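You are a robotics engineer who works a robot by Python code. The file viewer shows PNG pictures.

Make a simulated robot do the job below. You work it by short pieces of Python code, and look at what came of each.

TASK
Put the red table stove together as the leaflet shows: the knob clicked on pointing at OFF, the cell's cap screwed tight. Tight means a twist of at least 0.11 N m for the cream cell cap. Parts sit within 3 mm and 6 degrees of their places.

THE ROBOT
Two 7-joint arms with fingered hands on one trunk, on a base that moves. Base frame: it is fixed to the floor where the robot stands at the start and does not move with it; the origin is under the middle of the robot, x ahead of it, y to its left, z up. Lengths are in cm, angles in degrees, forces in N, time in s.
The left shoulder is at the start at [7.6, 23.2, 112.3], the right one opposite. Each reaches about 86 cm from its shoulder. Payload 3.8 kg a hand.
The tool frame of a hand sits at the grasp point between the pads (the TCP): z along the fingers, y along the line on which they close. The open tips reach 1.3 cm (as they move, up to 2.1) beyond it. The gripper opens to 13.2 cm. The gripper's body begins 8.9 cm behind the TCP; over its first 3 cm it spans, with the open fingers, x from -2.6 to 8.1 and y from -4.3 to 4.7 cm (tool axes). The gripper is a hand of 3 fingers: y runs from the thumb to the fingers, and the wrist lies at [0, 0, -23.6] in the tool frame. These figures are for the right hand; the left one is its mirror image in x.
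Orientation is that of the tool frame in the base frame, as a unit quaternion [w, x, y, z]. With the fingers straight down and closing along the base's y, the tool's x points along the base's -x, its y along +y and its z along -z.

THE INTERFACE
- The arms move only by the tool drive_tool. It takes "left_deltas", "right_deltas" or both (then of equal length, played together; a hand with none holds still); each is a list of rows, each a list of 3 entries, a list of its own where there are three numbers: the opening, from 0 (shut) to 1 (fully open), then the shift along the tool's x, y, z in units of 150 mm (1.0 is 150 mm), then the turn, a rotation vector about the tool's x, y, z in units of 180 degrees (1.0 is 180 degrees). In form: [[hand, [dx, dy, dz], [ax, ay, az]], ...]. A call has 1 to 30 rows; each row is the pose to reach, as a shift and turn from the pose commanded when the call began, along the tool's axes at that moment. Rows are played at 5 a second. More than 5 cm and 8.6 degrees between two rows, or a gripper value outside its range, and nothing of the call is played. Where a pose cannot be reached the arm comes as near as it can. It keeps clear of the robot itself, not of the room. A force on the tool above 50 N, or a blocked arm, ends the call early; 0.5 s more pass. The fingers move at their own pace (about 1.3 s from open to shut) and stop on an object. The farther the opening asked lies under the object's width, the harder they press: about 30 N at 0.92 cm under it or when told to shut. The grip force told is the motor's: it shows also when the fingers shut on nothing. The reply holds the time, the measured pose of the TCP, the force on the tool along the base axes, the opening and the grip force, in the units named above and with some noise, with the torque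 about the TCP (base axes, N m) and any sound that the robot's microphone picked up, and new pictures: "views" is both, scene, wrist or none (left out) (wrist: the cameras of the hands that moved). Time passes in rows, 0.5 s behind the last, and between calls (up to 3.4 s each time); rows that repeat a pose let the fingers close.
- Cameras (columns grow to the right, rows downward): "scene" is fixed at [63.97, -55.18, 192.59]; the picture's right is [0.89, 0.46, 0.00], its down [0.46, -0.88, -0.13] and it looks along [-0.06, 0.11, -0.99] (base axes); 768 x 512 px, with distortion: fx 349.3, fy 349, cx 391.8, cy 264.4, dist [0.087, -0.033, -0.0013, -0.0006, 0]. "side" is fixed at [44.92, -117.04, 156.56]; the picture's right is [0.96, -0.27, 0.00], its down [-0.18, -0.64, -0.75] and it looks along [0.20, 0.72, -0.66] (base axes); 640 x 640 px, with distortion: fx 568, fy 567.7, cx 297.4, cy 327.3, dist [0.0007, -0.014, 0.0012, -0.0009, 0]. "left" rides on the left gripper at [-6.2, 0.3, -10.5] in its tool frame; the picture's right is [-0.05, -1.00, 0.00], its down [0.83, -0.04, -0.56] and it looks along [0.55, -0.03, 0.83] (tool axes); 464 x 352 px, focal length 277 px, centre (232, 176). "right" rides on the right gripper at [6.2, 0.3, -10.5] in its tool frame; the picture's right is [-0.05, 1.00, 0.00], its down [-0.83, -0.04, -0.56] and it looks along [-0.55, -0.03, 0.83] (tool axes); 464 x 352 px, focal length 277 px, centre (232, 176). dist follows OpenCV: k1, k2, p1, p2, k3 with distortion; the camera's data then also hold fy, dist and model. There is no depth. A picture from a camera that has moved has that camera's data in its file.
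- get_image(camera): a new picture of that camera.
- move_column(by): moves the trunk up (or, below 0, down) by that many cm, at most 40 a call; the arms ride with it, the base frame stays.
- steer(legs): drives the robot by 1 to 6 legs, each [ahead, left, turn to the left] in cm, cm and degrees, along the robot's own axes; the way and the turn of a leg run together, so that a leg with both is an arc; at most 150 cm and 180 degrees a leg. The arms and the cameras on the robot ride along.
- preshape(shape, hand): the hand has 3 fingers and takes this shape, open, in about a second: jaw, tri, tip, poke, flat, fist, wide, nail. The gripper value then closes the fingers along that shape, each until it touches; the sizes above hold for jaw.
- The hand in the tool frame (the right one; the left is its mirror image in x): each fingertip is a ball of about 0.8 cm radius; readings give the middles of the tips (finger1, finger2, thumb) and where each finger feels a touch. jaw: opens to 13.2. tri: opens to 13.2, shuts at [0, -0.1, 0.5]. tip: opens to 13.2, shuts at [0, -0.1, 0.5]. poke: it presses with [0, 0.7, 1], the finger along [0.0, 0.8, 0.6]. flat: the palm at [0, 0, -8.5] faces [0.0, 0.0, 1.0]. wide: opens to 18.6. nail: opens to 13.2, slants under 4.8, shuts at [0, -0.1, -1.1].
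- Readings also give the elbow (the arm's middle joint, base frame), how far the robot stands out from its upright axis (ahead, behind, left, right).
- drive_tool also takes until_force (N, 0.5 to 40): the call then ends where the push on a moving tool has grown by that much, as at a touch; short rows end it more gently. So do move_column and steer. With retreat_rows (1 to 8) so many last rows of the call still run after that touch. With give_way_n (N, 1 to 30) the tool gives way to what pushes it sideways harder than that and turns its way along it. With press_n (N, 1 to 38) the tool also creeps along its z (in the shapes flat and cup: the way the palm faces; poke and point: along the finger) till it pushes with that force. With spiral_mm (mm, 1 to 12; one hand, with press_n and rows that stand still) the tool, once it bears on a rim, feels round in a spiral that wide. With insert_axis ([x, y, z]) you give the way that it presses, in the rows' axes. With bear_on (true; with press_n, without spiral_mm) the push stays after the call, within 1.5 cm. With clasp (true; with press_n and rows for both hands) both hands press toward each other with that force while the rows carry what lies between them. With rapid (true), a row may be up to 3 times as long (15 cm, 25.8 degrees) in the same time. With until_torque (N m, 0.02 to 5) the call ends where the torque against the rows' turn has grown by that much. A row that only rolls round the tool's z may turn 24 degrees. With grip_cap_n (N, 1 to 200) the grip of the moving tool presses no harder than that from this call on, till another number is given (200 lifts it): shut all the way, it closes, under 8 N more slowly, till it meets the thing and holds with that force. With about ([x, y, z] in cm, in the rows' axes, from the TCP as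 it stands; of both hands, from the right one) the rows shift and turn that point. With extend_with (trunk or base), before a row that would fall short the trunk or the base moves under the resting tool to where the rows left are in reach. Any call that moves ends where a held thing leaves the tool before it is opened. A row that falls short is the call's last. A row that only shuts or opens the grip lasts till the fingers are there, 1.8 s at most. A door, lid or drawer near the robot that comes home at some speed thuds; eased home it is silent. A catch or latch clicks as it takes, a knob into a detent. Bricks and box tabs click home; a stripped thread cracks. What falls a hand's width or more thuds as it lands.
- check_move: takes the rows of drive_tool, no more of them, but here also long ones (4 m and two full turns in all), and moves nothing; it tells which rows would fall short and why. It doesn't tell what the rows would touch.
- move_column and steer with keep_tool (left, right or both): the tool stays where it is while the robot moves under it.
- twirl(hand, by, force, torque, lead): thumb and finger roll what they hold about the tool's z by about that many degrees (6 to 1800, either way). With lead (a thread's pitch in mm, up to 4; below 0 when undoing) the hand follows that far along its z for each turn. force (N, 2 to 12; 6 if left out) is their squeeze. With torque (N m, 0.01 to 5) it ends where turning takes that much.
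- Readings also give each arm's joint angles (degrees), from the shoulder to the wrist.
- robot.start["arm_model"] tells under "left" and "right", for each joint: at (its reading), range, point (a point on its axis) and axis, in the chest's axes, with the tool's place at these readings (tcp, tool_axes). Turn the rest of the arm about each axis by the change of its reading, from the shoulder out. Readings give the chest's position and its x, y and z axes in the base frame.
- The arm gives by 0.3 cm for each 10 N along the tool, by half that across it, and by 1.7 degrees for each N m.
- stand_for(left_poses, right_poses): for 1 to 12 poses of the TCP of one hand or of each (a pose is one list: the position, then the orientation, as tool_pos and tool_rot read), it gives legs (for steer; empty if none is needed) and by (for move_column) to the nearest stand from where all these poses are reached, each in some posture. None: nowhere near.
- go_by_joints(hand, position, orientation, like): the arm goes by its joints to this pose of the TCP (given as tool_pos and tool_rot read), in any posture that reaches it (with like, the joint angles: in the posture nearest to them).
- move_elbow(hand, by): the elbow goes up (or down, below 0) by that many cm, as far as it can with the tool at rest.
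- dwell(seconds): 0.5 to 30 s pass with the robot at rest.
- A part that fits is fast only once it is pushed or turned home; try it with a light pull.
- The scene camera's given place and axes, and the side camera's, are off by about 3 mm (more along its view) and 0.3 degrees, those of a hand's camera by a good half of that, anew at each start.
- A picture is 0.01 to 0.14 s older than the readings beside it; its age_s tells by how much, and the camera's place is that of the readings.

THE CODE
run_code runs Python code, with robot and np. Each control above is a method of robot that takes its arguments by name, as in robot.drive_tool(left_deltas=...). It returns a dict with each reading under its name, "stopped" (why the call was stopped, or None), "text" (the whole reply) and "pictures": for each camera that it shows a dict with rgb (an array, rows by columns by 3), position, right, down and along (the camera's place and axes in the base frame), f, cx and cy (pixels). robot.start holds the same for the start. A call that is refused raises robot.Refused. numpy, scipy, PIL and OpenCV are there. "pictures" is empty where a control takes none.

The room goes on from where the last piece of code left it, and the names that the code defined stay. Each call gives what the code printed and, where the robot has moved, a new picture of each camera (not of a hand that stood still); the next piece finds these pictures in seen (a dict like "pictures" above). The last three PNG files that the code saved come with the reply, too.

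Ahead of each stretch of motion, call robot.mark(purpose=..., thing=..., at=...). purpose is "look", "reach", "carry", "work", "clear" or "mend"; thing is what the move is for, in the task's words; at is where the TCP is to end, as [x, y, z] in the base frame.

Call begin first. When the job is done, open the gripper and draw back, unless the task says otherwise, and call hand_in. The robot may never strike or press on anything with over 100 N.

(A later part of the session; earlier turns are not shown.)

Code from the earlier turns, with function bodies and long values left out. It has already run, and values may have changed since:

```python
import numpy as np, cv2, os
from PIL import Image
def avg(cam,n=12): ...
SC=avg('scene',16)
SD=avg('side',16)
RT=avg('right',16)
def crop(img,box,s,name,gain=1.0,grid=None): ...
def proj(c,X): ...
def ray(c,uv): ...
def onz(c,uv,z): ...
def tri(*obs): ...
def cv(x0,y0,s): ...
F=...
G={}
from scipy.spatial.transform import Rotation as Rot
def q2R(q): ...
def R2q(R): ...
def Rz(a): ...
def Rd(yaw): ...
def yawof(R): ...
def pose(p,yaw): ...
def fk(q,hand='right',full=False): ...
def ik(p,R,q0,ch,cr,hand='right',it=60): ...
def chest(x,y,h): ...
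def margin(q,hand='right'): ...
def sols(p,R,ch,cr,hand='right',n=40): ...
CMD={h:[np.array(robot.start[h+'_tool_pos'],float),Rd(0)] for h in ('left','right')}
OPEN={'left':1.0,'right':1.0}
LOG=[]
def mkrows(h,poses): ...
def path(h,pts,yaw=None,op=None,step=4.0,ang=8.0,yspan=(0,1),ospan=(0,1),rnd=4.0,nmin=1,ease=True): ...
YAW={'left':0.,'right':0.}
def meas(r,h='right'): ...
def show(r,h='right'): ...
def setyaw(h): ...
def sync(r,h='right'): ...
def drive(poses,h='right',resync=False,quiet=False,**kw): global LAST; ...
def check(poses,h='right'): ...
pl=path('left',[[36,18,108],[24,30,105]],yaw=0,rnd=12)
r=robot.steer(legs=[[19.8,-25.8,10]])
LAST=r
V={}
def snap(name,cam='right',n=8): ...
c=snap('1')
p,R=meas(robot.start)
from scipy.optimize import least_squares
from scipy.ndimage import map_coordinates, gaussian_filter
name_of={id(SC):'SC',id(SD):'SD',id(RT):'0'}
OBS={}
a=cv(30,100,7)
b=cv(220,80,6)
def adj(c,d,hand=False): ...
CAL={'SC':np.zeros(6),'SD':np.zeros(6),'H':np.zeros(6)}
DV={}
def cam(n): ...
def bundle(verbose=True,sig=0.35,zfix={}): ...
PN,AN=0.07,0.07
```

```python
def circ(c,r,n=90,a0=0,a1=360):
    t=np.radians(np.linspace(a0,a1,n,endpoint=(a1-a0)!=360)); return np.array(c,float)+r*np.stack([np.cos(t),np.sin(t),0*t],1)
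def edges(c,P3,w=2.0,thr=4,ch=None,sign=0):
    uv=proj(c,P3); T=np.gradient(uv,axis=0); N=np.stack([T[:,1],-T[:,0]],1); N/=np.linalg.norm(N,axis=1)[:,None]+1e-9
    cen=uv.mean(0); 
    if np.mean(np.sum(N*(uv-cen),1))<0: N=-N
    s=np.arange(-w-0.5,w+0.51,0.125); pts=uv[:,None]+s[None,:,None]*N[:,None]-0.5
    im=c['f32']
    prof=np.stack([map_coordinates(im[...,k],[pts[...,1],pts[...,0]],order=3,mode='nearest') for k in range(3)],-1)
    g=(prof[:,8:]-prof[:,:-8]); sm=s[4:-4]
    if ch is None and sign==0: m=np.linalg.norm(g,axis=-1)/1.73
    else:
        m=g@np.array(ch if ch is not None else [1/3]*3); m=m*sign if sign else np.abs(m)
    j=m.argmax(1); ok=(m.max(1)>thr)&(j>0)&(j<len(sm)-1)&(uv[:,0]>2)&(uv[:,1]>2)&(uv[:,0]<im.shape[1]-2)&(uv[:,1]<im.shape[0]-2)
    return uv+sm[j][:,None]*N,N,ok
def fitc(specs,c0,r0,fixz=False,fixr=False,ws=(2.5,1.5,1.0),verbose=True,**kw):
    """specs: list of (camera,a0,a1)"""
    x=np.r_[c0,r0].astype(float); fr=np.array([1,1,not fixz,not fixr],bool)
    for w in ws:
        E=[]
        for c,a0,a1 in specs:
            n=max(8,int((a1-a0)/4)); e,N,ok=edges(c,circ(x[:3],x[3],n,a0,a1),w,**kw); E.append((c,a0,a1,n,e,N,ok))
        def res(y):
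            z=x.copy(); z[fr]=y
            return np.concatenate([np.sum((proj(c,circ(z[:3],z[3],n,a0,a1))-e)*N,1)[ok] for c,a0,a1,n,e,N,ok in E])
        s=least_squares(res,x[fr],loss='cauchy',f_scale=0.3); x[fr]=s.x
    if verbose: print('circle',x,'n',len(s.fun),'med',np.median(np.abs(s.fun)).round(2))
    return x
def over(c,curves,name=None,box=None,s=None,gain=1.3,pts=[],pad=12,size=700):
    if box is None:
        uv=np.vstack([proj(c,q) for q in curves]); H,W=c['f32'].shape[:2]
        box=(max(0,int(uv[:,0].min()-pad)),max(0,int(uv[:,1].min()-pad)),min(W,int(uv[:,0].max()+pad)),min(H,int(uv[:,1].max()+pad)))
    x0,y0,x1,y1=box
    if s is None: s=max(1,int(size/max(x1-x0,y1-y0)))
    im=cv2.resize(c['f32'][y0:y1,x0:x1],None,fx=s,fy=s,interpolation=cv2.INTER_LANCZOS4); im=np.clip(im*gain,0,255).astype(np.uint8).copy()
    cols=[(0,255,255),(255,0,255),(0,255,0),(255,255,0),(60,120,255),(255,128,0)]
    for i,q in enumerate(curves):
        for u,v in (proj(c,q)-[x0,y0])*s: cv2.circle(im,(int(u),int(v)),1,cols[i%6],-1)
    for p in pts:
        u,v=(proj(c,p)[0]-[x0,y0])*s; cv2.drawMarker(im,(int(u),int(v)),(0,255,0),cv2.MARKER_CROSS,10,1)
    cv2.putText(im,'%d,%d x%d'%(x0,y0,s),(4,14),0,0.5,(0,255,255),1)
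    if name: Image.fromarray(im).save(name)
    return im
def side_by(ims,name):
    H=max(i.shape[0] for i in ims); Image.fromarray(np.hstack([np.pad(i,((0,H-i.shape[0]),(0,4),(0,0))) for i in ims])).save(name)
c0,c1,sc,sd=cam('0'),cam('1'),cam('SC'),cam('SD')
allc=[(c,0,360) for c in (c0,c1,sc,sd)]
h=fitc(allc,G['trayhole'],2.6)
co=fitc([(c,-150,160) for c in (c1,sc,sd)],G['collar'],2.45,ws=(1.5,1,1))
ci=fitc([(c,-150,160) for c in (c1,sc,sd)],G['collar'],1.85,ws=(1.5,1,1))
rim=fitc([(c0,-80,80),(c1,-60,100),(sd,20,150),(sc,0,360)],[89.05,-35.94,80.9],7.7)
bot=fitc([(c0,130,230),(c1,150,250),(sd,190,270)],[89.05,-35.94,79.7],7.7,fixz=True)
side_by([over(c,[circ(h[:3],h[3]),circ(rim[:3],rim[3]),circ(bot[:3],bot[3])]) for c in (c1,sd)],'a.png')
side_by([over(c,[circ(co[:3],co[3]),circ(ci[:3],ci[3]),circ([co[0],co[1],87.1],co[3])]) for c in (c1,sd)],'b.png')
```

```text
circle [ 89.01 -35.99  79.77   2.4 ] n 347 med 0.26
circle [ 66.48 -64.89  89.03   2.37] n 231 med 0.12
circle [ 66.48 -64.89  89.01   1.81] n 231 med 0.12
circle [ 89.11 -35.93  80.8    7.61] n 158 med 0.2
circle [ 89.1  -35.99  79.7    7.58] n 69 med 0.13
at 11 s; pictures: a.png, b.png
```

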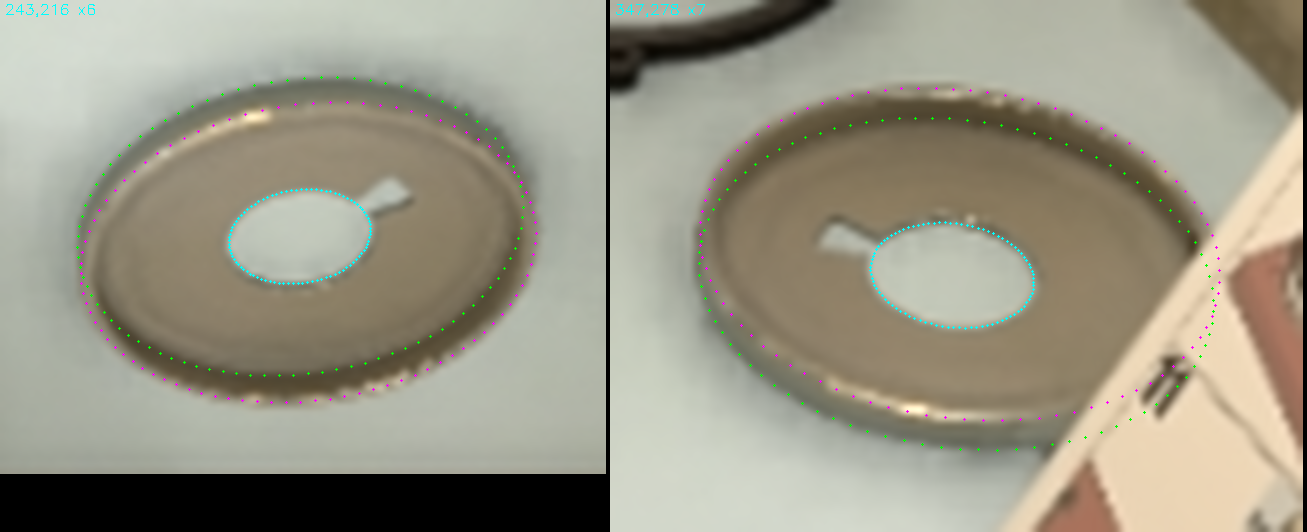

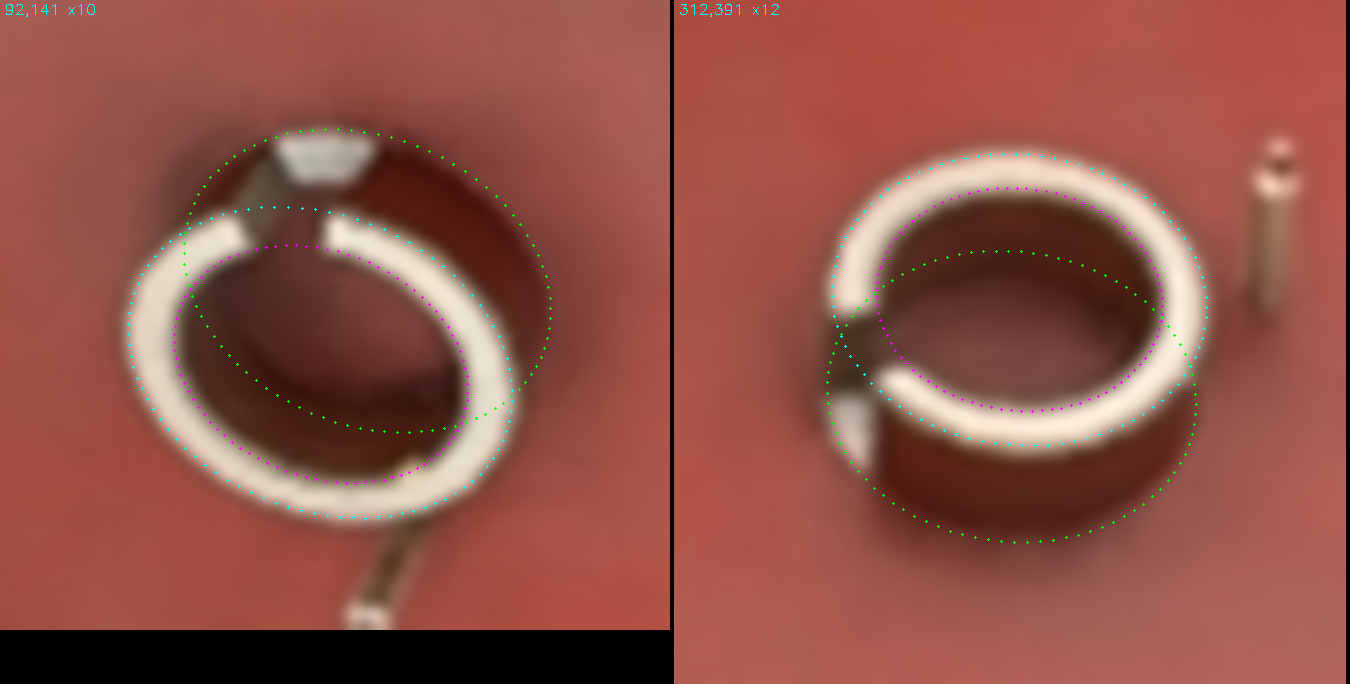

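```python
pl=path('right',[[75,-40,105],[89.05,-35.95,90]],yaw=130,rnd=14)
r=check(pl)
print({k:v for k,v in r.items() if k!='text'})
def chestof(r): return np.array(r['chest position']),np.array(r['chest axes']).T
ch,cr=chestof(LAST)
S=sols([89.05,-35.95,90],Rd(130),ch,cr,n=40); S.sort(key=lambda s:(s[0][5]>0,s[0][0]))
for q,el in S: print('  ',q.round(0),el.round(0),margin(q).min().round(0))
```

```text
16 rows: right hand would fall short: row 11, 12, 13, 14, 15, 16 (row 11: joint 2 at its end (1 is at the shoulder); short by 1.8 cm and 4.0 degrees; another posture of the arm reaches the last pose; with extend_with the robot looks for a place from which the rows are in reach)
right fingertips at the last pose, as now bent (base frame): [[84.1, -41.7, 89.6], [82.5, -39.8, 89.6], [94.7, -31.2, 89.7]]
{'stopped': None, 'right hand would fall short': 'row 11, 12, 13, 14, 15, 16 (row 11: joint 2 at its end (1 is at the shoulder); short by 1.8 cm and 4.0 degrees; another posture of the arm reaches the last pose; with extend_with the robot looks for a place from which the rows are in reach)', 'right fingertips at the last pose, as now bent (base frame)': [[84.1, -41.7, 89.6], [82.5, -39.8, 89.6], [94.7, -31.2, 89.7]], 'pictures': {}}
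   [  91.   37.  -22.   54.   49. -113.  169.] [ 63. -48. 104.] 2.0
   [  91.   39.  -26.   55.   53. -111.  170.] [ 63. -48. 104.] 2.0
   [  92.   40.  -27.   55.   54. -111.  171.] [ 63. -48. 105.] 1.0
   [ 103.    2.   64.   55.  -53. -111.  125.] [ 61. -31. 105.] 4.0
   [ 103.    2.   64.   55.  -54. -111.  125.] [ 61. -31. 105.] 4.0
   [ 133.    8.  138.   55. -119.  -77.  123.] [ 60. -30. 119.] 9.0
   [ 135.   11.  144.   55. -126.  -74.  125.] [ 60. -31. 120.] 3.0
   [ 135.   42. -145.   55.  152.  -66.  161.] [ 62. -45. 123.] 2.0
   [  91.   39.  -26.   55. -127.  111.  -10.] [ 63. -48. 104.] 4.0
   [  96.   46.  -45.   55. -109.  103.   -5.] [ 64. -50. 108.] 12.0
   [  99.   48.  -53.   55. -103.  100.   -4.] [ 64. -51. 109.] 15.0
   [  99.   48.  -54.   55. -102.  100.   -4.] [ 64. -51. 109.] 15.0
   [101.  49. -58.  55. -99.  98.  -4.] [ 64. -51. 110.] 17.0
   [109.  52. -77.  55. -85.  90.  -3.] [ 63. -51. 113.] 25.0
   [111.  52. -81.  55. -81.  88.  -3.] [ 63. -51. 114.] 27.0
   [112.  52. -84.  55. -80.  87.  -4.] [ 63. -51. 115.] 28.0
   [112.  52. -84.  55. -79.  87.  -4.] [ 63. -51. 115.] 28.0
   [115.  53. -92.  55. -74.  84.  -5.] [ 63. -51. 116.] 31.0
   [128.   3. 122.  55.  75.  84. -60.] [ 60. -29. 116.] 25.0
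   [135.  11. 146.  55.  52.  73. -54.] [ 60. -31. 120.] 1.0
   [135.  11. 146.  55.  52.  73. -54.] [ 60. -31. 120.] 1.0
   [135.  11. 146.  55.  52.  73. -54.] [ 60. -31. 120.] 1.0
at 11 s; pictures: scene, side
```

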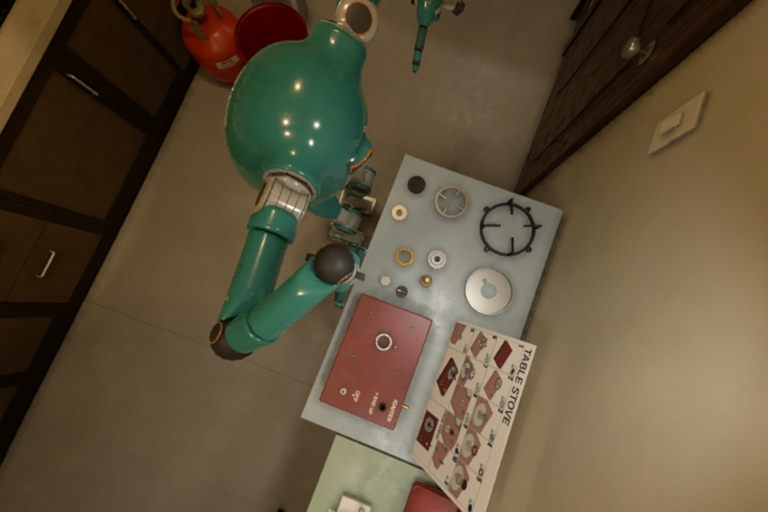

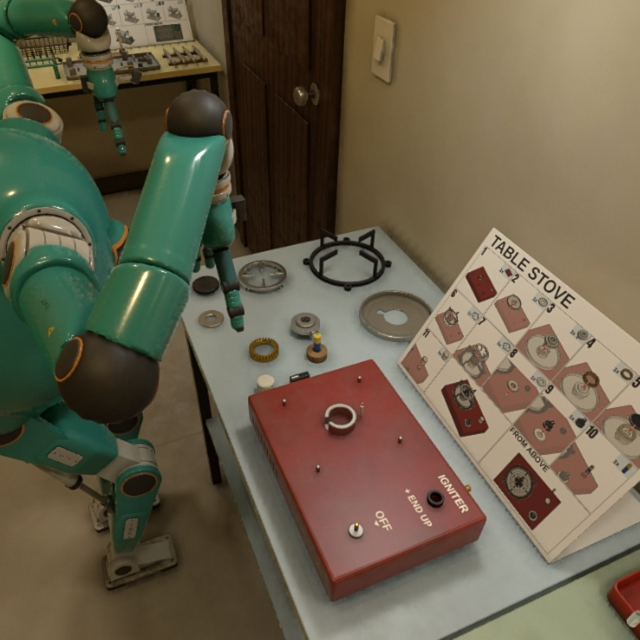

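```python
qa=np.array(LAST['right_joint angles'])
qb,e,el=ik([88.0,-35.5,93],Rd(130),[112,52,-84,55,-80,87,-4],ch,cr); print(qb,e)
for s in np.linspace(0,1,11):
    P,O,pts,axs=fk(qa+(qb-qa)*s,full=True); print(round(s,1),ch+cr@P,(cr@O)[:,2],'elbow',ch+cr@pts[3],'wrist',ch+cr@pts[5])
```

```text
[114.24  54.38 -83.37  58.96 -78.88  89.62  -1.24] 0.0013685341727640043
0.0 [ 51.49 -53.11 107.53] [ 0. -0. -1.] elbow [ 37.95 -75.56 116.85] wrist [ 51.48 -53.05 131.16]
0.1 [ 55.01 -53.31 106.58] [-0.02  0.17 -0.99] elbow [ 38.57 -75.97 113.78] wrist [ 55.51 -57.3  129.86]
0.2 [ 58.9  -53.07 104.92] [-0.04  0.32 -0.95] elbow [ 40.2  -75.77 110.67] wrist [ 59.95 -60.65 127.28]
0.3 [ 63.02 -51.95 102.63] [-0.08  0.44 -0.9 ] elbow [ 42.75 -74.83 107.9 ] wrist [ 64.8  -62.34 123.78]
0.4 [ 67.11 -49.71  99.91] [-0.12  0.52 -0.85] elbow [ 46.04 -73.12 105.81] wrist [ 69.88 -61.9  119.96]
0.5 [ 70.91 -46.41  97.05] [-0.17  0.55 -0.82] elbow [ 49.76 -70.66 104.69] wrist [ 74.8  -59.3  116.46]
0.6 [ 74.26 -42.52  94.32] [-0.21  0.53 -0.82] elbow [ 53.59 -67.53 104.73] wrist [ 79.16 -54.97 113.8 ]
0.7 [ 77.23 -38.79  92.02] [-0.23  0.46 -0.86] elbow [ 57.14 -63.89 105.99] wrist [ 82.65 -49.63 112.3 ]
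0.8 [ 80.2  -36.03  90.53] [-0.21  0.34 -0.91] elbow [ 60.07 -59.93 108.44] wrist [ 85.2  -44.15 112.15]
0.9 [ 83.69 -34.85  90.52] [-0.14  0.19 -0.97] elbow [ 62.08 -55.86 111.94] wrist [ 86.92 -39.28 113.51]
1.0 [ 88.  -35.5  93. ] [ 0.  0. -1.] elbow [ 62.96 -51.88 116.26] wrist [ 87.99 -35.51 116.63]
at 11 s; pictures: none, as the robot has not moved
```

```python
def goj(p,yaw,like=None,h='right'):
    global LAST
    kw={} if like is None else {'like':[float(v) for v in like]}
    r=robot.go_by_joints(hand=h,position=[float(v) for v in p],orientation=R2q(Rd(yaw)),**kw); LAST=r; LOG.append(r)
    CMD[h]=[np.array(p,float),Rd(yaw)]; YAW[h]=yaw; show(r,h)
    if r['stopped']: sync(r,h)
    return r
def shape(s,h='right'):
    global LAST
    r=robot.preshape(shape=s,hand=h); LAST=r; LOG.append(r); OPEN[h]=1.0; show(r,h); return r
robot.mark(purpose='reach',thing='drip tray',at=[89.05,-35.95,80.6])
r=goj([88.3,-35.6,95.5],130,like=qb)
r=shape('wide')
c=snap('2')
p,R=meas(LAST); print(R.T@(c['position']-p))
```

```text
t 16.1 stop None | pos [ 88.38 -35.52  95.48] yaw 129.8 zaxis [-0.15 -0.06] | dev [ 0.08  0.08 -0.02] | F [0.1, 0.1, -0.9] T [0.01, 0.0, -0.02] | w 13.19 grip 0.0
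   q [115.3, 53.8, -80.2, 56.2, -80.3, 93.6, -2.5] tips [[1.12, 7.39, 0.53], [-1.17, 7.32, 0.47], [-0.06, -7.46, 0.4]]
   > stops so far: 1
t 17.0 stop None | pos [ 88.38 -35.49  95.48] yaw 129.8 zaxis [-0.15 -0.06] | dev [ 0.08  0.11 -0.02] | F [0.3, -0.8, 0.7] T [0.02, 0.0, 0.01] | w 18.38 grip 0.0
   q [115.3, 53.8, -80.2, 56.2, -80.3, 93.6, -2.4] tips [[1.15, 10.01, -1.27], [-1.22, 9.95, -1.18], [0.0, -10.07, -1.47]]
   > stops so far: 1
[  6.28   0.33 -10.44]
at 17 s; pictures: scene, right, side
```

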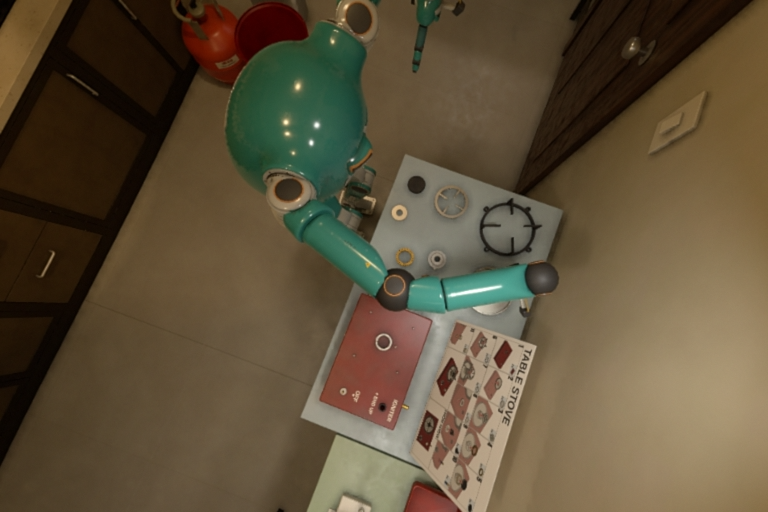

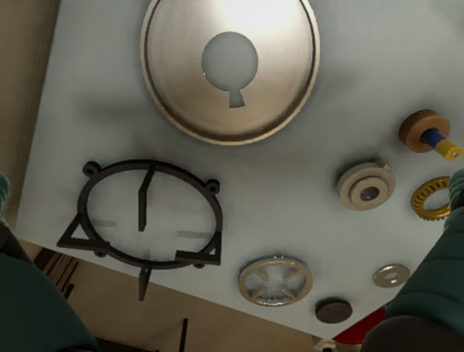

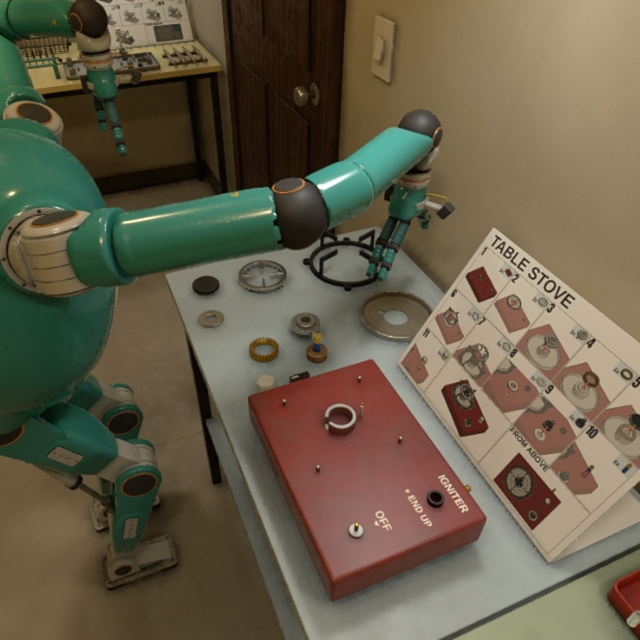

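```python
c=V['2']; print(c['position'],CMD['right'][0]+CMD['right'][1]@np.array([6.16,0.35,-10.52]))
c2=cam('2')
side_by([over(c2,[circ([89.1,-35.96,79.8],2.45),circ([89.1,-35.96,80.85],7.6)],pts=[G['traynotch']],size=1200,gain=1.2)],'a.png')
crop(c['f32'],(50,150,240,310),7,'b.png',1.8,10)
crop(c['f32'],(230,100,464,335),5,'c.png',1.8,10)
```

```text
[ 92.18 -40.51 105.91] [ 91.99 -40.54 106.02]
at 17 s; pictures: a.png, b.png, c.png
```

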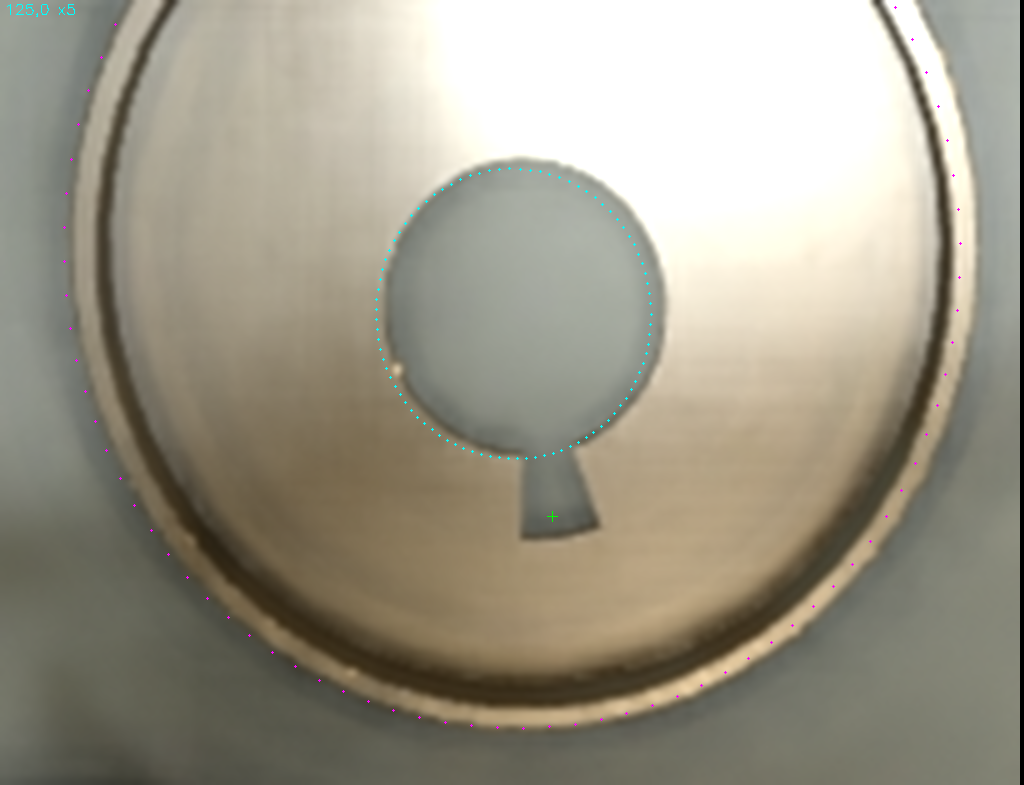

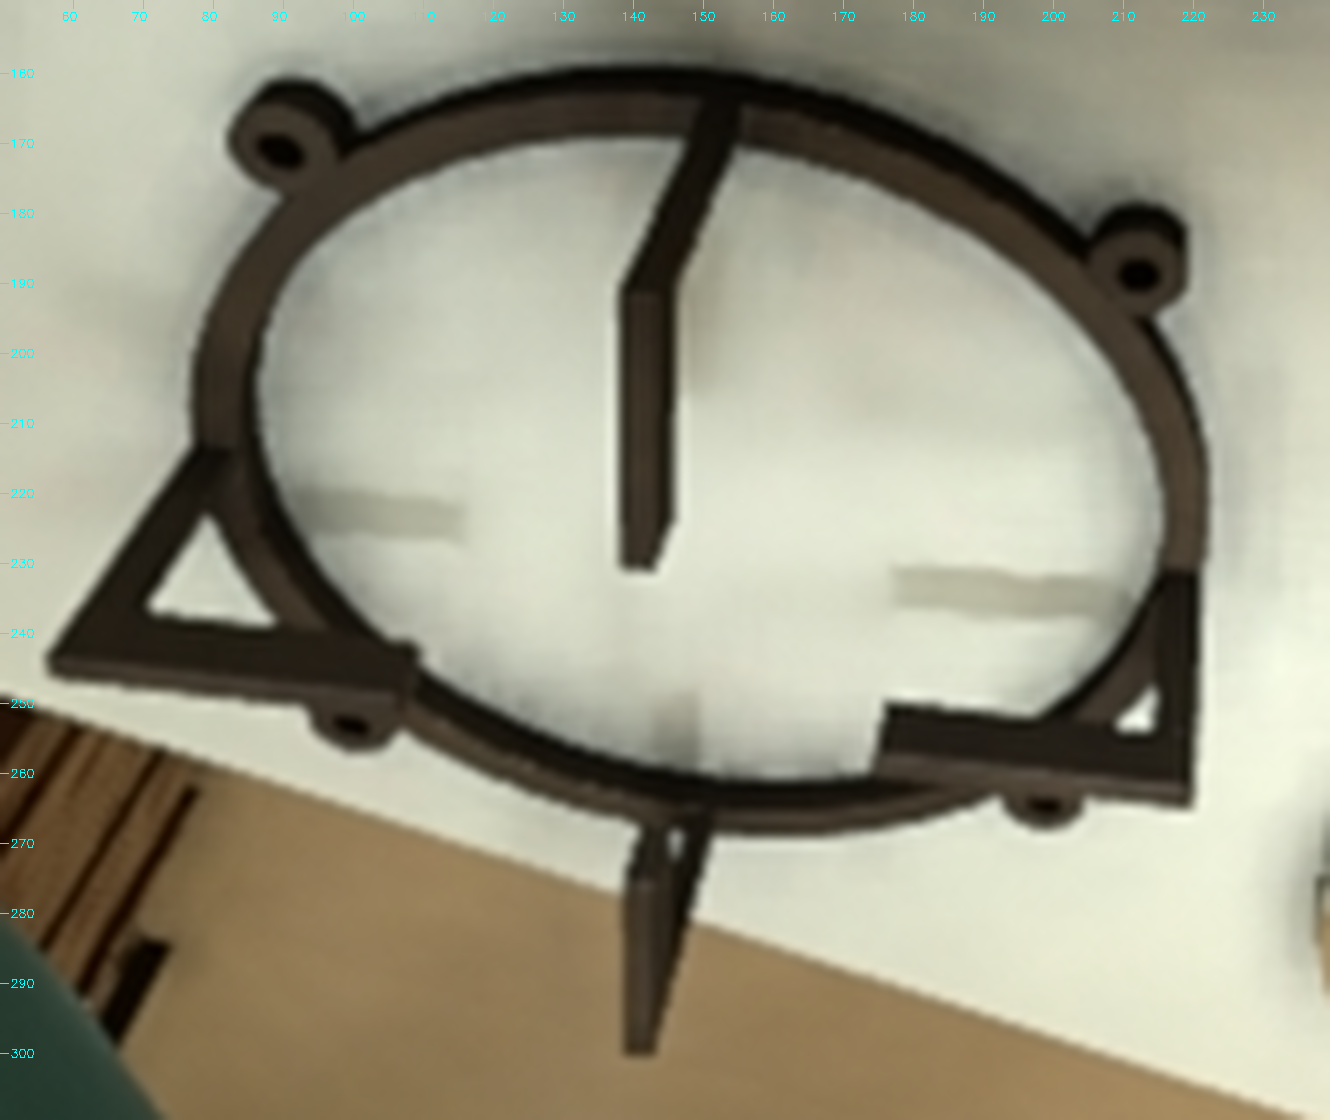

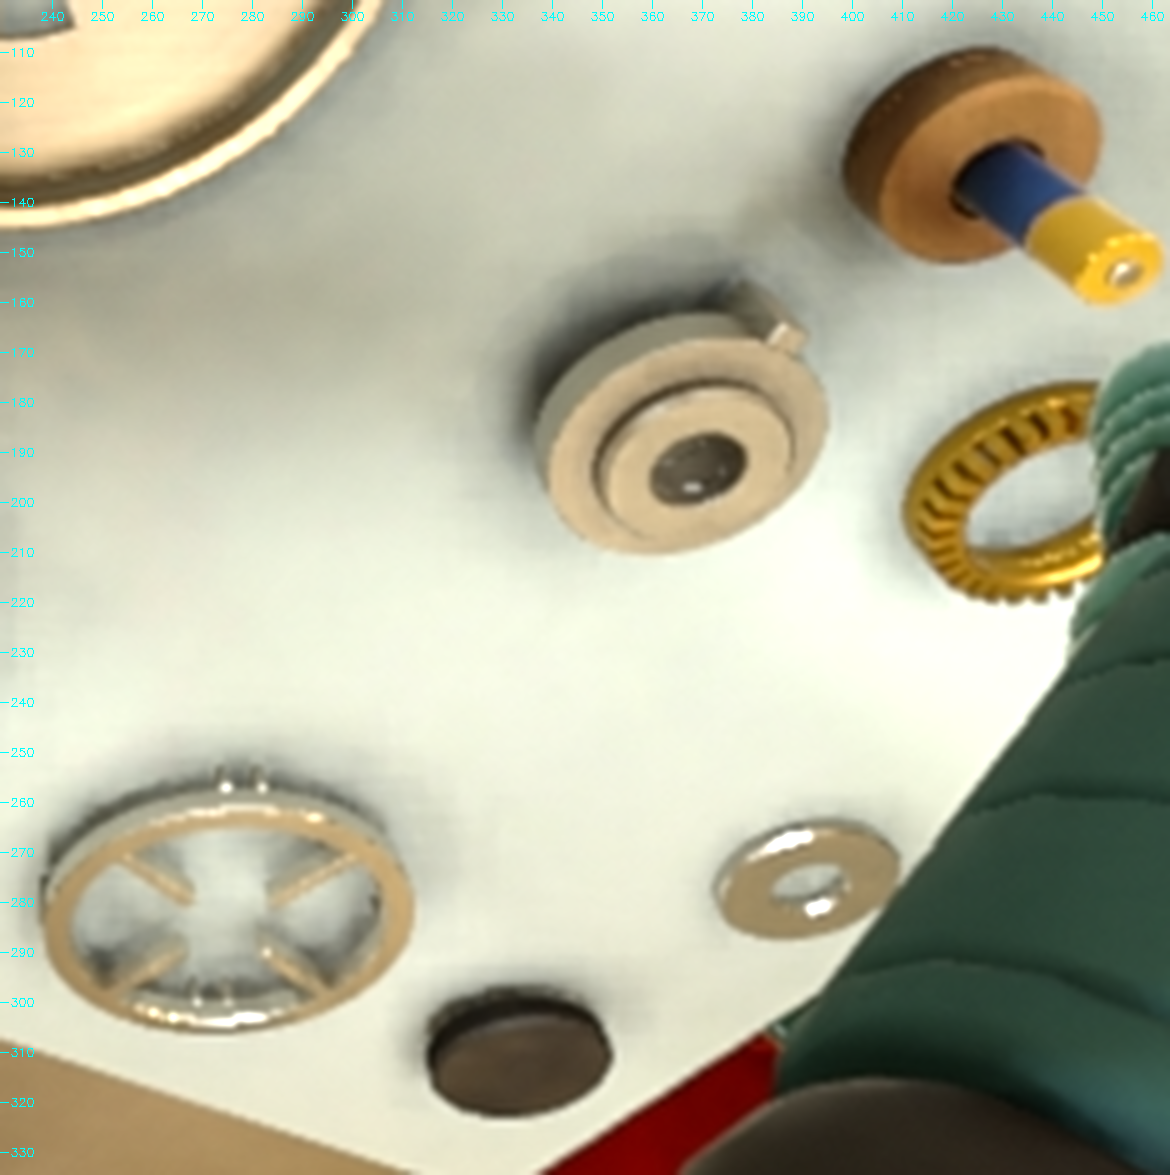

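```python
a=cv(50,150,7); b=cv(230,100,5)
def cen1(n,c0,r0,z,a0=0,a1=360,ws=(4,2,1.2),**kw):
    c=cam(n); x=fitc([(c,a0,a1)],[c0[0],c0[1],z],r0,fixz=True,ws=ws,**kw); return x,tuple(proj(c,x[:3])[0])
for k,uv in {'eyeC':a(282,150),'eyeB':a(1138,273),'eyeD':a(350,724),'eyeA':a(1045,805),'celltop':b(1124,271),'burner':b(699,469),'bezel':b(809,882),'blackcap':b(520,1063)}.items(): OBS[k]['2']=uv
x,uv=cen1('2',G['trayhole'],2.45,79.85); OBS['trayhole']['2']=uv
del OBS['traynotch']
bundle()
c2=cam('2')
x,uv=cen1('2',G['trayhole'],2.45,79.85); xr,uv=cen1('2',G['trayhole'],7.6,80.85,10,250)
a=cv(125,0,5)
n1=onz(c2,a(521,539),79.85); n2=onz(c2,a(601,525),79.85)
def ang(p,c): return float(np.degrees(np.arctan2(p[1]-c[1],p[0]-c[0]))),float(np.hypot(p[1]-c[1],p[0]-c[0]))
print(ang(n1,x),ang(n2,x), ang(G['electrode'],G['collar']),[ang(G['pin%d'%i],G['collar']) for i in (1,2,3,4)])
```

```text
circle [ 89.   -36.17  79.85   2.52] n 85 med 0.07
blackcap [ 52.7  -15.56  81.09] {'SD': 0.1, 'SC': 0.2, '0': 0.1, '2': 0.1}
bezel [ 52.05 -26.44  80.43] {'SD': 0.1, 'SC': 0.3, '0': 0.0, '2': 0.3}
burner [ 69.81 -34.89  82.94] {'SD': 0.1, 'SC': 0.2, '0': 0.2, '1': 0.3, '2': 0.3}
celltop [ 69.84 -42.55  85.37] {'SD': 0.5, 'SC': 0.2, '0': 0.2, '1': 0.3, '2': 0.1}
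capcream [ 58.46 -48.47  82.42] {'SD': 0.0, 'SC': 0.2, '0': 0.1, '1': 0.1}
knobmark [ 63.62 -49.26  82.77] {'SD': 0.2, 'SC': 0.2, '0': 0.5, '1': 0.2}
trayhole [ 88.99 -36.08  80.13] {'SD': 0.1, 'SC': 0.4, '0': 0.2, '1': 0.3, '2': 0.2}
eyeA [ 76.68 -12.39  80.82] {'SD': 0.3, 'SC': 0.2, '0': 0.3, '2': 0.5}
eyeB [ 82.62 -24.22  80.73] {'SD': 0.0, 'SC': 0.3, '0': 0.6, '1': 0.6, '2': 0.2}
eyeC [ 94.55 -18.27  80.7 ] {'SD': 0.1, 'SC': 0.3, '2': 0.1}
eyeD [88.64 -6.41 80.82] {'SD': 0.2, 'SC': 0.0, '2': 0.2}
pin1 [ 59.19 -59.04  88.43] {'SD': 0.1, 'SC': 0.3, '1': 0.1}
pin2 [ 72.41 -57.51  88.42] {'SD': 0.2, 'SC': 0.2, '1': 0.2}
pin3 [ 73.93 -70.73  88.42] {'SD': 0.1, 'SC': 0.1, '1': 0.3}
pin4 [ 60.67 -72.27  88.45] {'SD': 0.1, 'SC': 0.1, '1': 0.1}
collar [ 66.54 -64.89  89.07] {'SD': 0.1, 'SC': 0.0, '1': 0.2}
electrode [ 70.13 -64.49  90.37] {'SD': 0.2, 'SC': 0.2, '1': 0.1}
stemtop [ 62.73 -82.3   88.93] {'SD': 0.1, 'SC': 0.3}
boss [ 62.66 -82.49  87.78] {'SD': 0.1, 'SC': 0.2}
tube [ 74.61 -81.09  88.03] {'SD': 0.1, 'SC': 0.2}
{'SC': array([-0.03,  0.09, -0.01, -0.21,  0.09,  0.02]), 'SD': array([ 0.17,  0.04,  0.23, -0.03, -0.04,  0.05]), 'H': array([-0.1 ,  0.04, -0.02, -0.14,  0.17,  0.19])} {'0': array([ 0.01,  0.02, -0.02, -0.04,  0.03,  0.02]), '1': array([-0.02, -0.02, -0.  ,  0.02, -0.01, -0.03]), '2': array([-0.01,  0.01,  0.02,  0.01, -0.  ,  0.04])}
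circle [ 88.94 -36.04  79.85   2.52] n 85 med 0.07
circle [ 88.93 -36.04  80.85   7.27] n 60 med 0.07
(125.48087427930011, 4.105747831945158) (147.61874694276244, 4.094950595616817) (6.277549091727426, 3.6092793335977826) [(141.46509806398586, 9.395614176087117), (51.47552862802615, 9.432744608282647), (-38.30663229383016, 9.416793140809263), (-128.48629073651134, 9.427262422714719)]
at 17 s; pictures: none, as the robot has not moved
```

```python
r=drive(path('right',[[88.97,-36.06,90],[88.97,-36.06,82.5]],yaw=130,op=0.9,step=3))
c=snap('3'); p,R=meas(LAST); print(R.T@(c['position']-p), c['position']-(CMD['right'][0]+CMD['right'][1]@np.array([6.16,0.35,-10.52])))
c3=cam('3')
x,uv=cen1('3',G['trayhole'],2.5,80.1); xr,uv=cen1('3',G['trayhole'],7.6,81.1,30,230)
over(c3,[circ(x[:3],x[3]),circ(xr[:3],xr[3])],'a.png',box=(0,0,464,352),s=3,gain=1.1);
```

```text
t 18.7 stop None | pos [ 88.94 -36.01  82.51] yaw 129.8 zaxis [-0.15 -0.06] | dev [-0.03  0.05  0.01] | F [-1.0, 0.4, 0.6] T [-0.01, 0.03, -0.01] | w 16.78 grip 0.1
   q [104.6, 50.5, -83.8, 55.0, -82.2, 80.5, -3.6] tips [[1.17, 9.04, -0.67], [-1.16, 9.01, -0.54], [0.02, -9.18, -0.87]]
   > right joints allow a turn about the tool's z of: [180.0, -160.0]
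   > stops so far: 1
[  6.3    0.37 -10.54] [ 0.06 -0.07  0.02]
circle [ 88.91 -36.03  80.1    2.5 ] n 85 med 0.09
circle [ 89.03 -35.89  81.1    7.51] n 39 med 0.27
at 19 s; pictures: scene, right, side, a.png
```

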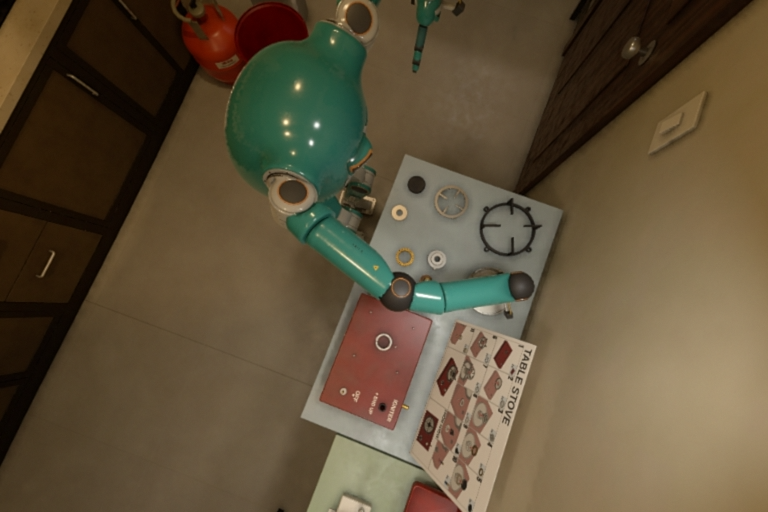

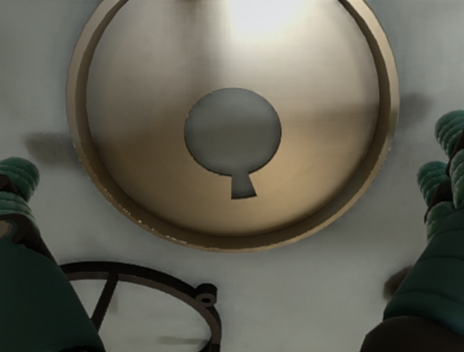

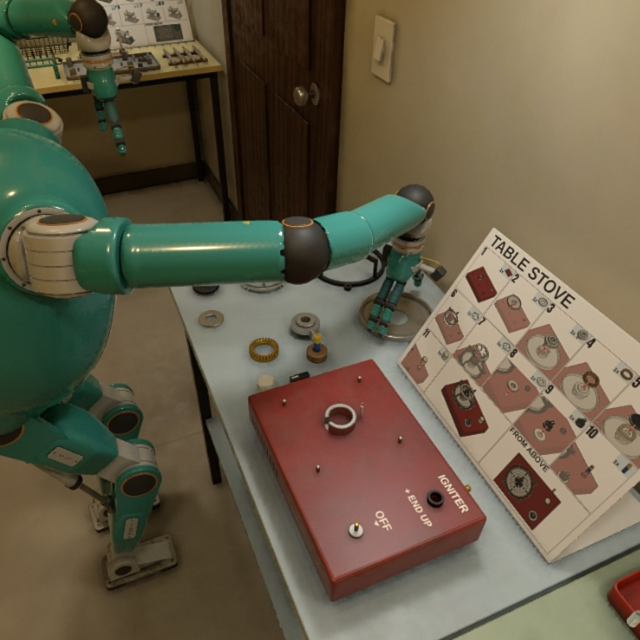

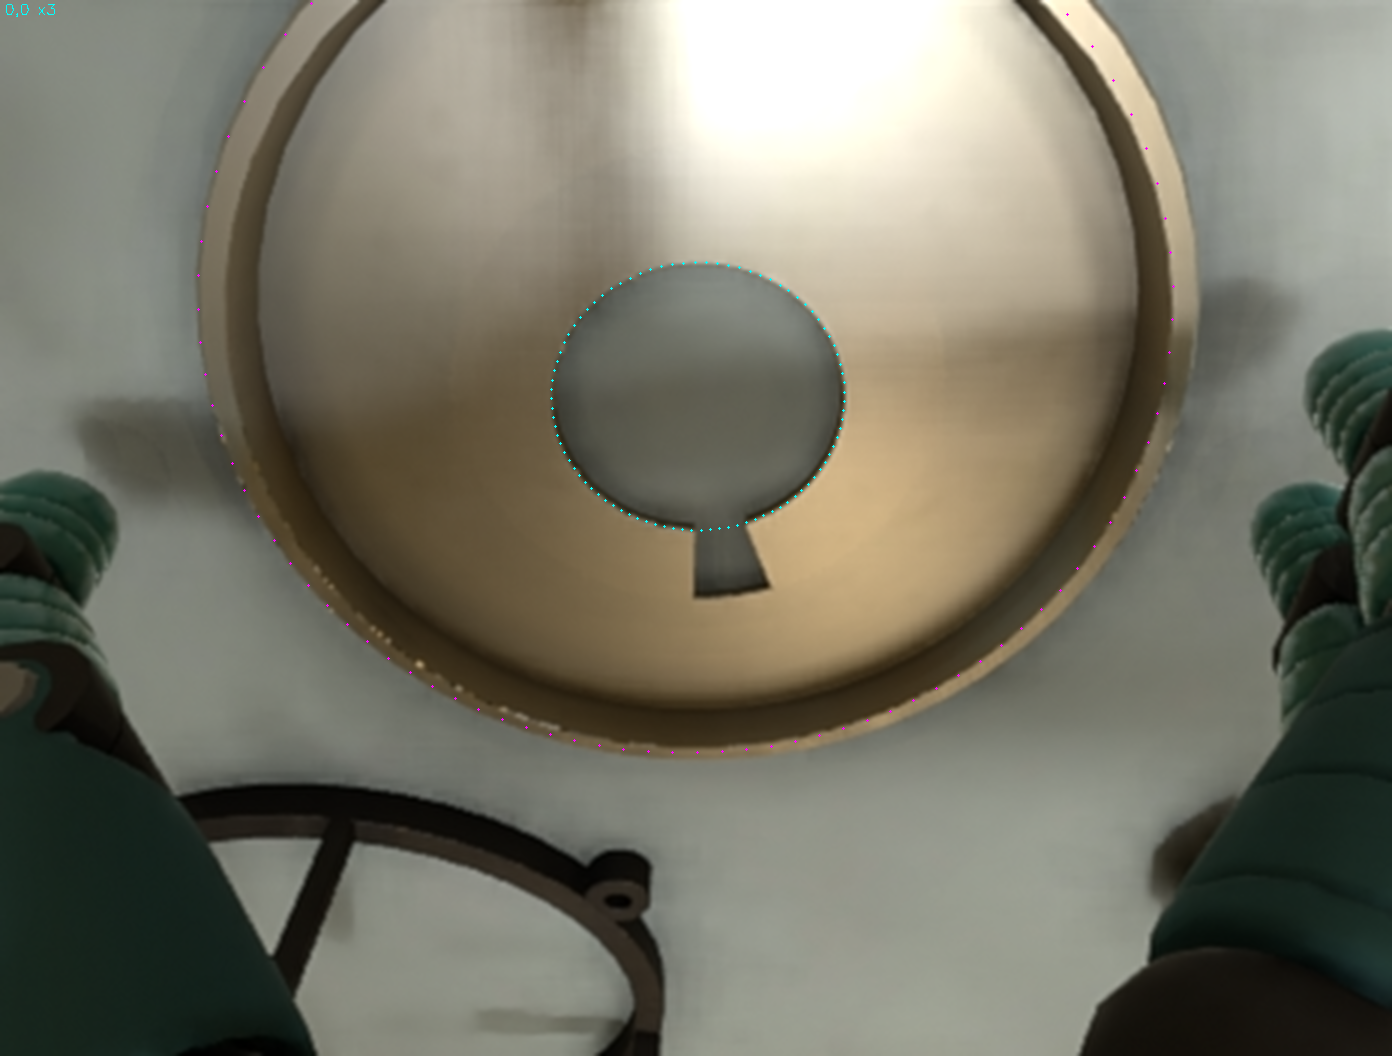

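```python
OBS['trayhole']['3']=cen1('3',G['trayhole'],2.5,80.1)[1]; OBS['eyeB']['3']=(619/3,901/3)
bundle(False); print(G['trayhole'])
c2,c3=cam('2'),cam('3')
hx=fitc([(c2,0,120),(c2,150,360),(c3,0,120),(c3,150,360)],G['trayhole'],2.5,ws=(1.5,1,1))
rx=fitc([(c2,15,240),(c3,15,240)],[hx[0],hx[1],81.1],7.65,ws=(2,1.5,1))
over(c3,[circ(hx[:3],hx[3]),circ(rx[:3],rx[3])],'a.png',box=(0,0,464,352),s=3,gain=1.1);
r=drive(path('right',[[88.95,-36.04,79.8]],step=0.45,ease=False),until_force=3)
```

```text
circle [ 88.91 -36.03  80.1    2.5 ] n 85 med 0.09
{'SC': array([ 0.  ,  0.08,  0.08, -0.2 ,  0.09,  0.02]), 'SD': array([ 0.17,  0.01,  0.32, -0.01, -0.04,  0.06]), 'H': array([-0.08,  0.06, -0.02, -0.18,  0.18,  0.2 ])} {'0': array([ 0.01,  0.04, -0.02, -0.05,  0.02,  0.03]), '1': array([-0.02, -0.03, -0.01,  0.01, -0.  , -0.03]), '2': array([ 0.01,  0.03, -0.01, -0.  ,  0.  ,  0.03]), '3': array([-0.01, -0.03,  0.04,  0.02, -0.  , -0.  ])}
[ 88.94 -36.08  80.25]
circle [ 88.92 -36.06  80.17   2.49] n 163 med 0.12
circle [ 88.9  -36.07  81.32   7.51] n 104 med 0.11
t 21.0 stop stopped in row 7 (right hand): the force on the tool changed by as much as was asked; the commanded pose now lies on the row's line, as far along as the tool got | pos [ 88.99 -36.07  80.39] yaw 129.8 zaxis [-0.1   0.05] | dev [ 0.04 -0.03  0.59] | F [-0.2, -0.3, 8.1] T [0.02, -0.09, -0.01] | w 16.4 grip 13.5
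   q [102.8, 49.1, -83.9, 53.5, -82.9, 78.5, -4.1] tips [[1.16, 8.52, -0.25], [-1.21, 8.47, -0.22], [0.08, -8.51, -0.35]]
   > right_touch: [[1.2, 8.54, 0.34], [-1.06, 8.34, 0.2], [0.03, -8.84, 0.43]]
   > right joints allow a turn about the tool's z of: [180.0, -160.0]
   > stops so far: 1
   > stopped in row 7 (right hand): the force on the tool changed by as much as was asked; the commanded pose now lies on the row's line, as far along as the tool got
at 21 s; pictures: scene, right, side, a.png
```

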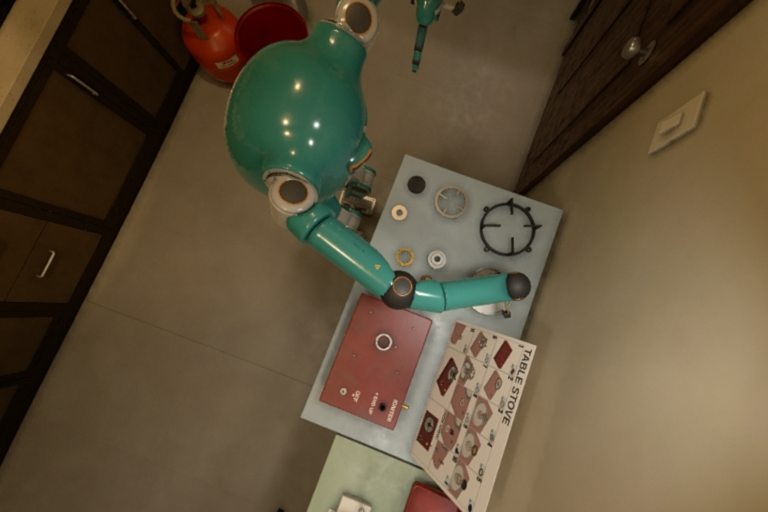

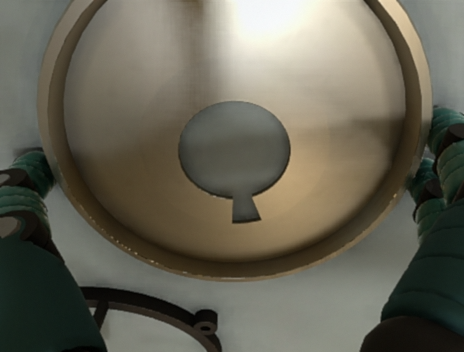

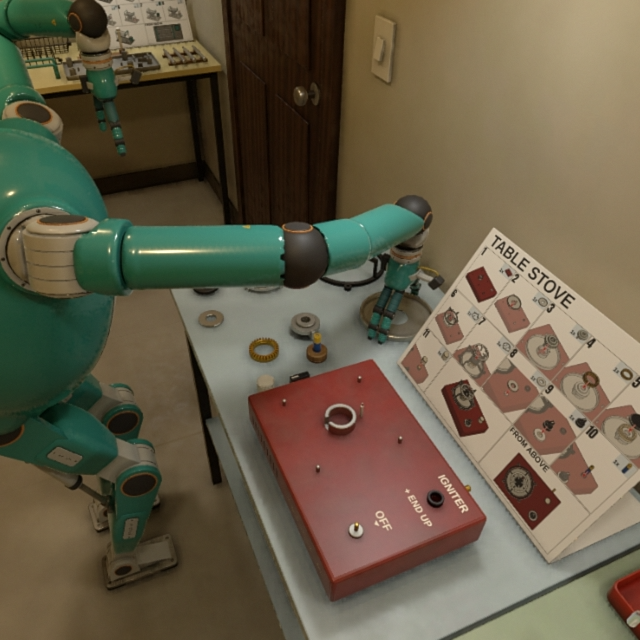

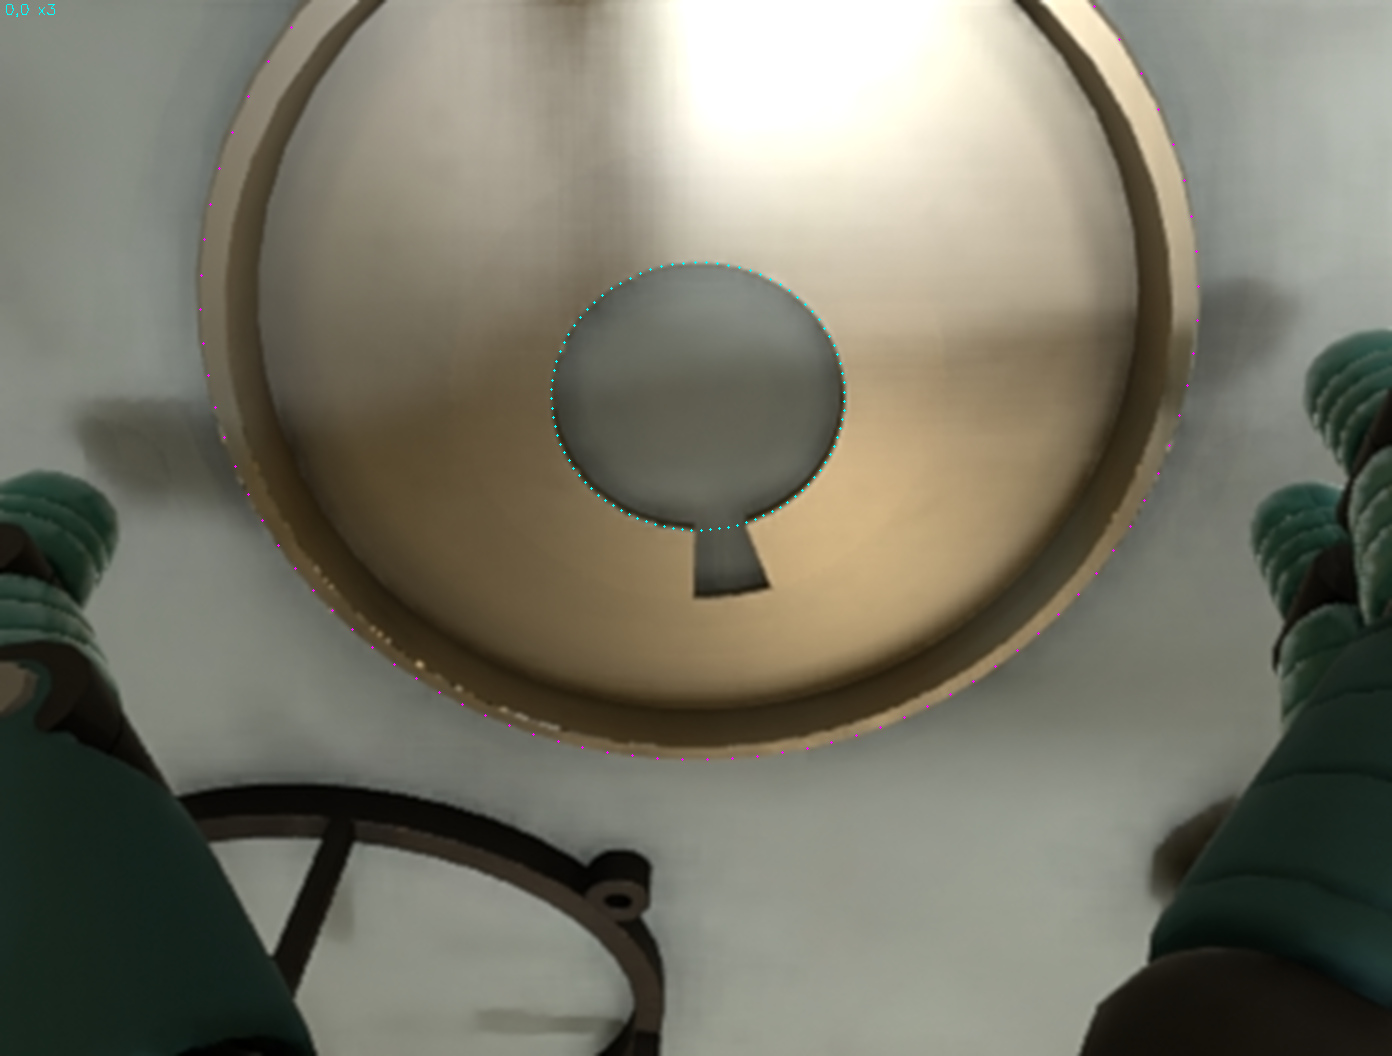

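```python
ZT=79.9
CMD['right']=[np.array([88.95,-36.04,80.17]),Rd(130)]; YAW['right']=130
def hold(p,yaw,o,n=1): return [(np.array(p,float),Rd(yaw),o)]*n
r=drive(hold([88.95,-36.04,80.5],130,0.86)+hold([88.95,-36.04,80.58],130,0.7,3),grip_cap_n=15)
c=snap('4'); c4=cam('4')
x,uv=cen1('4',G['trayhole'],2.5,80.17)
over(c4,[circ(x[:3],x[3]),circ([x[0],x[1],81.32],7.51)],'a.png',box=(0,0,464,352),s=3,gain=1.1);
```

```text
t 22.4 stop None | pos [ 88.9  -36.1   80.62] yaw 129.8 zaxis [-0.15 -0.06] | dev [-0.05 -0.06  0.04] | F [1.0, -0.7, 5.9] T [-0.14, 0.16, 0.02] | w 15.33 grip 15.1
   q [103.1, 49.2, -83.9, 53.7, -82.8, 78.9, -4.0] tips [[1.24, 8.13, 0.0], [-1.22, 8.08, 0.03], [-0.02, -8.18, -0.11]]
   > right_touch: [[1.02, 7.48, -0.2], [-0.97, 7.61, -0.35], [0.12, -7.58, -0.36]]
   > right joints allow a turn about the tool's z of: [180.0, -160.0]
   > stops so far: 1
circle [ 89.35 -35.87  80.17   2.49] n 85 med 0.16
at 22 s; pictures: scene, right, side, a.png
```

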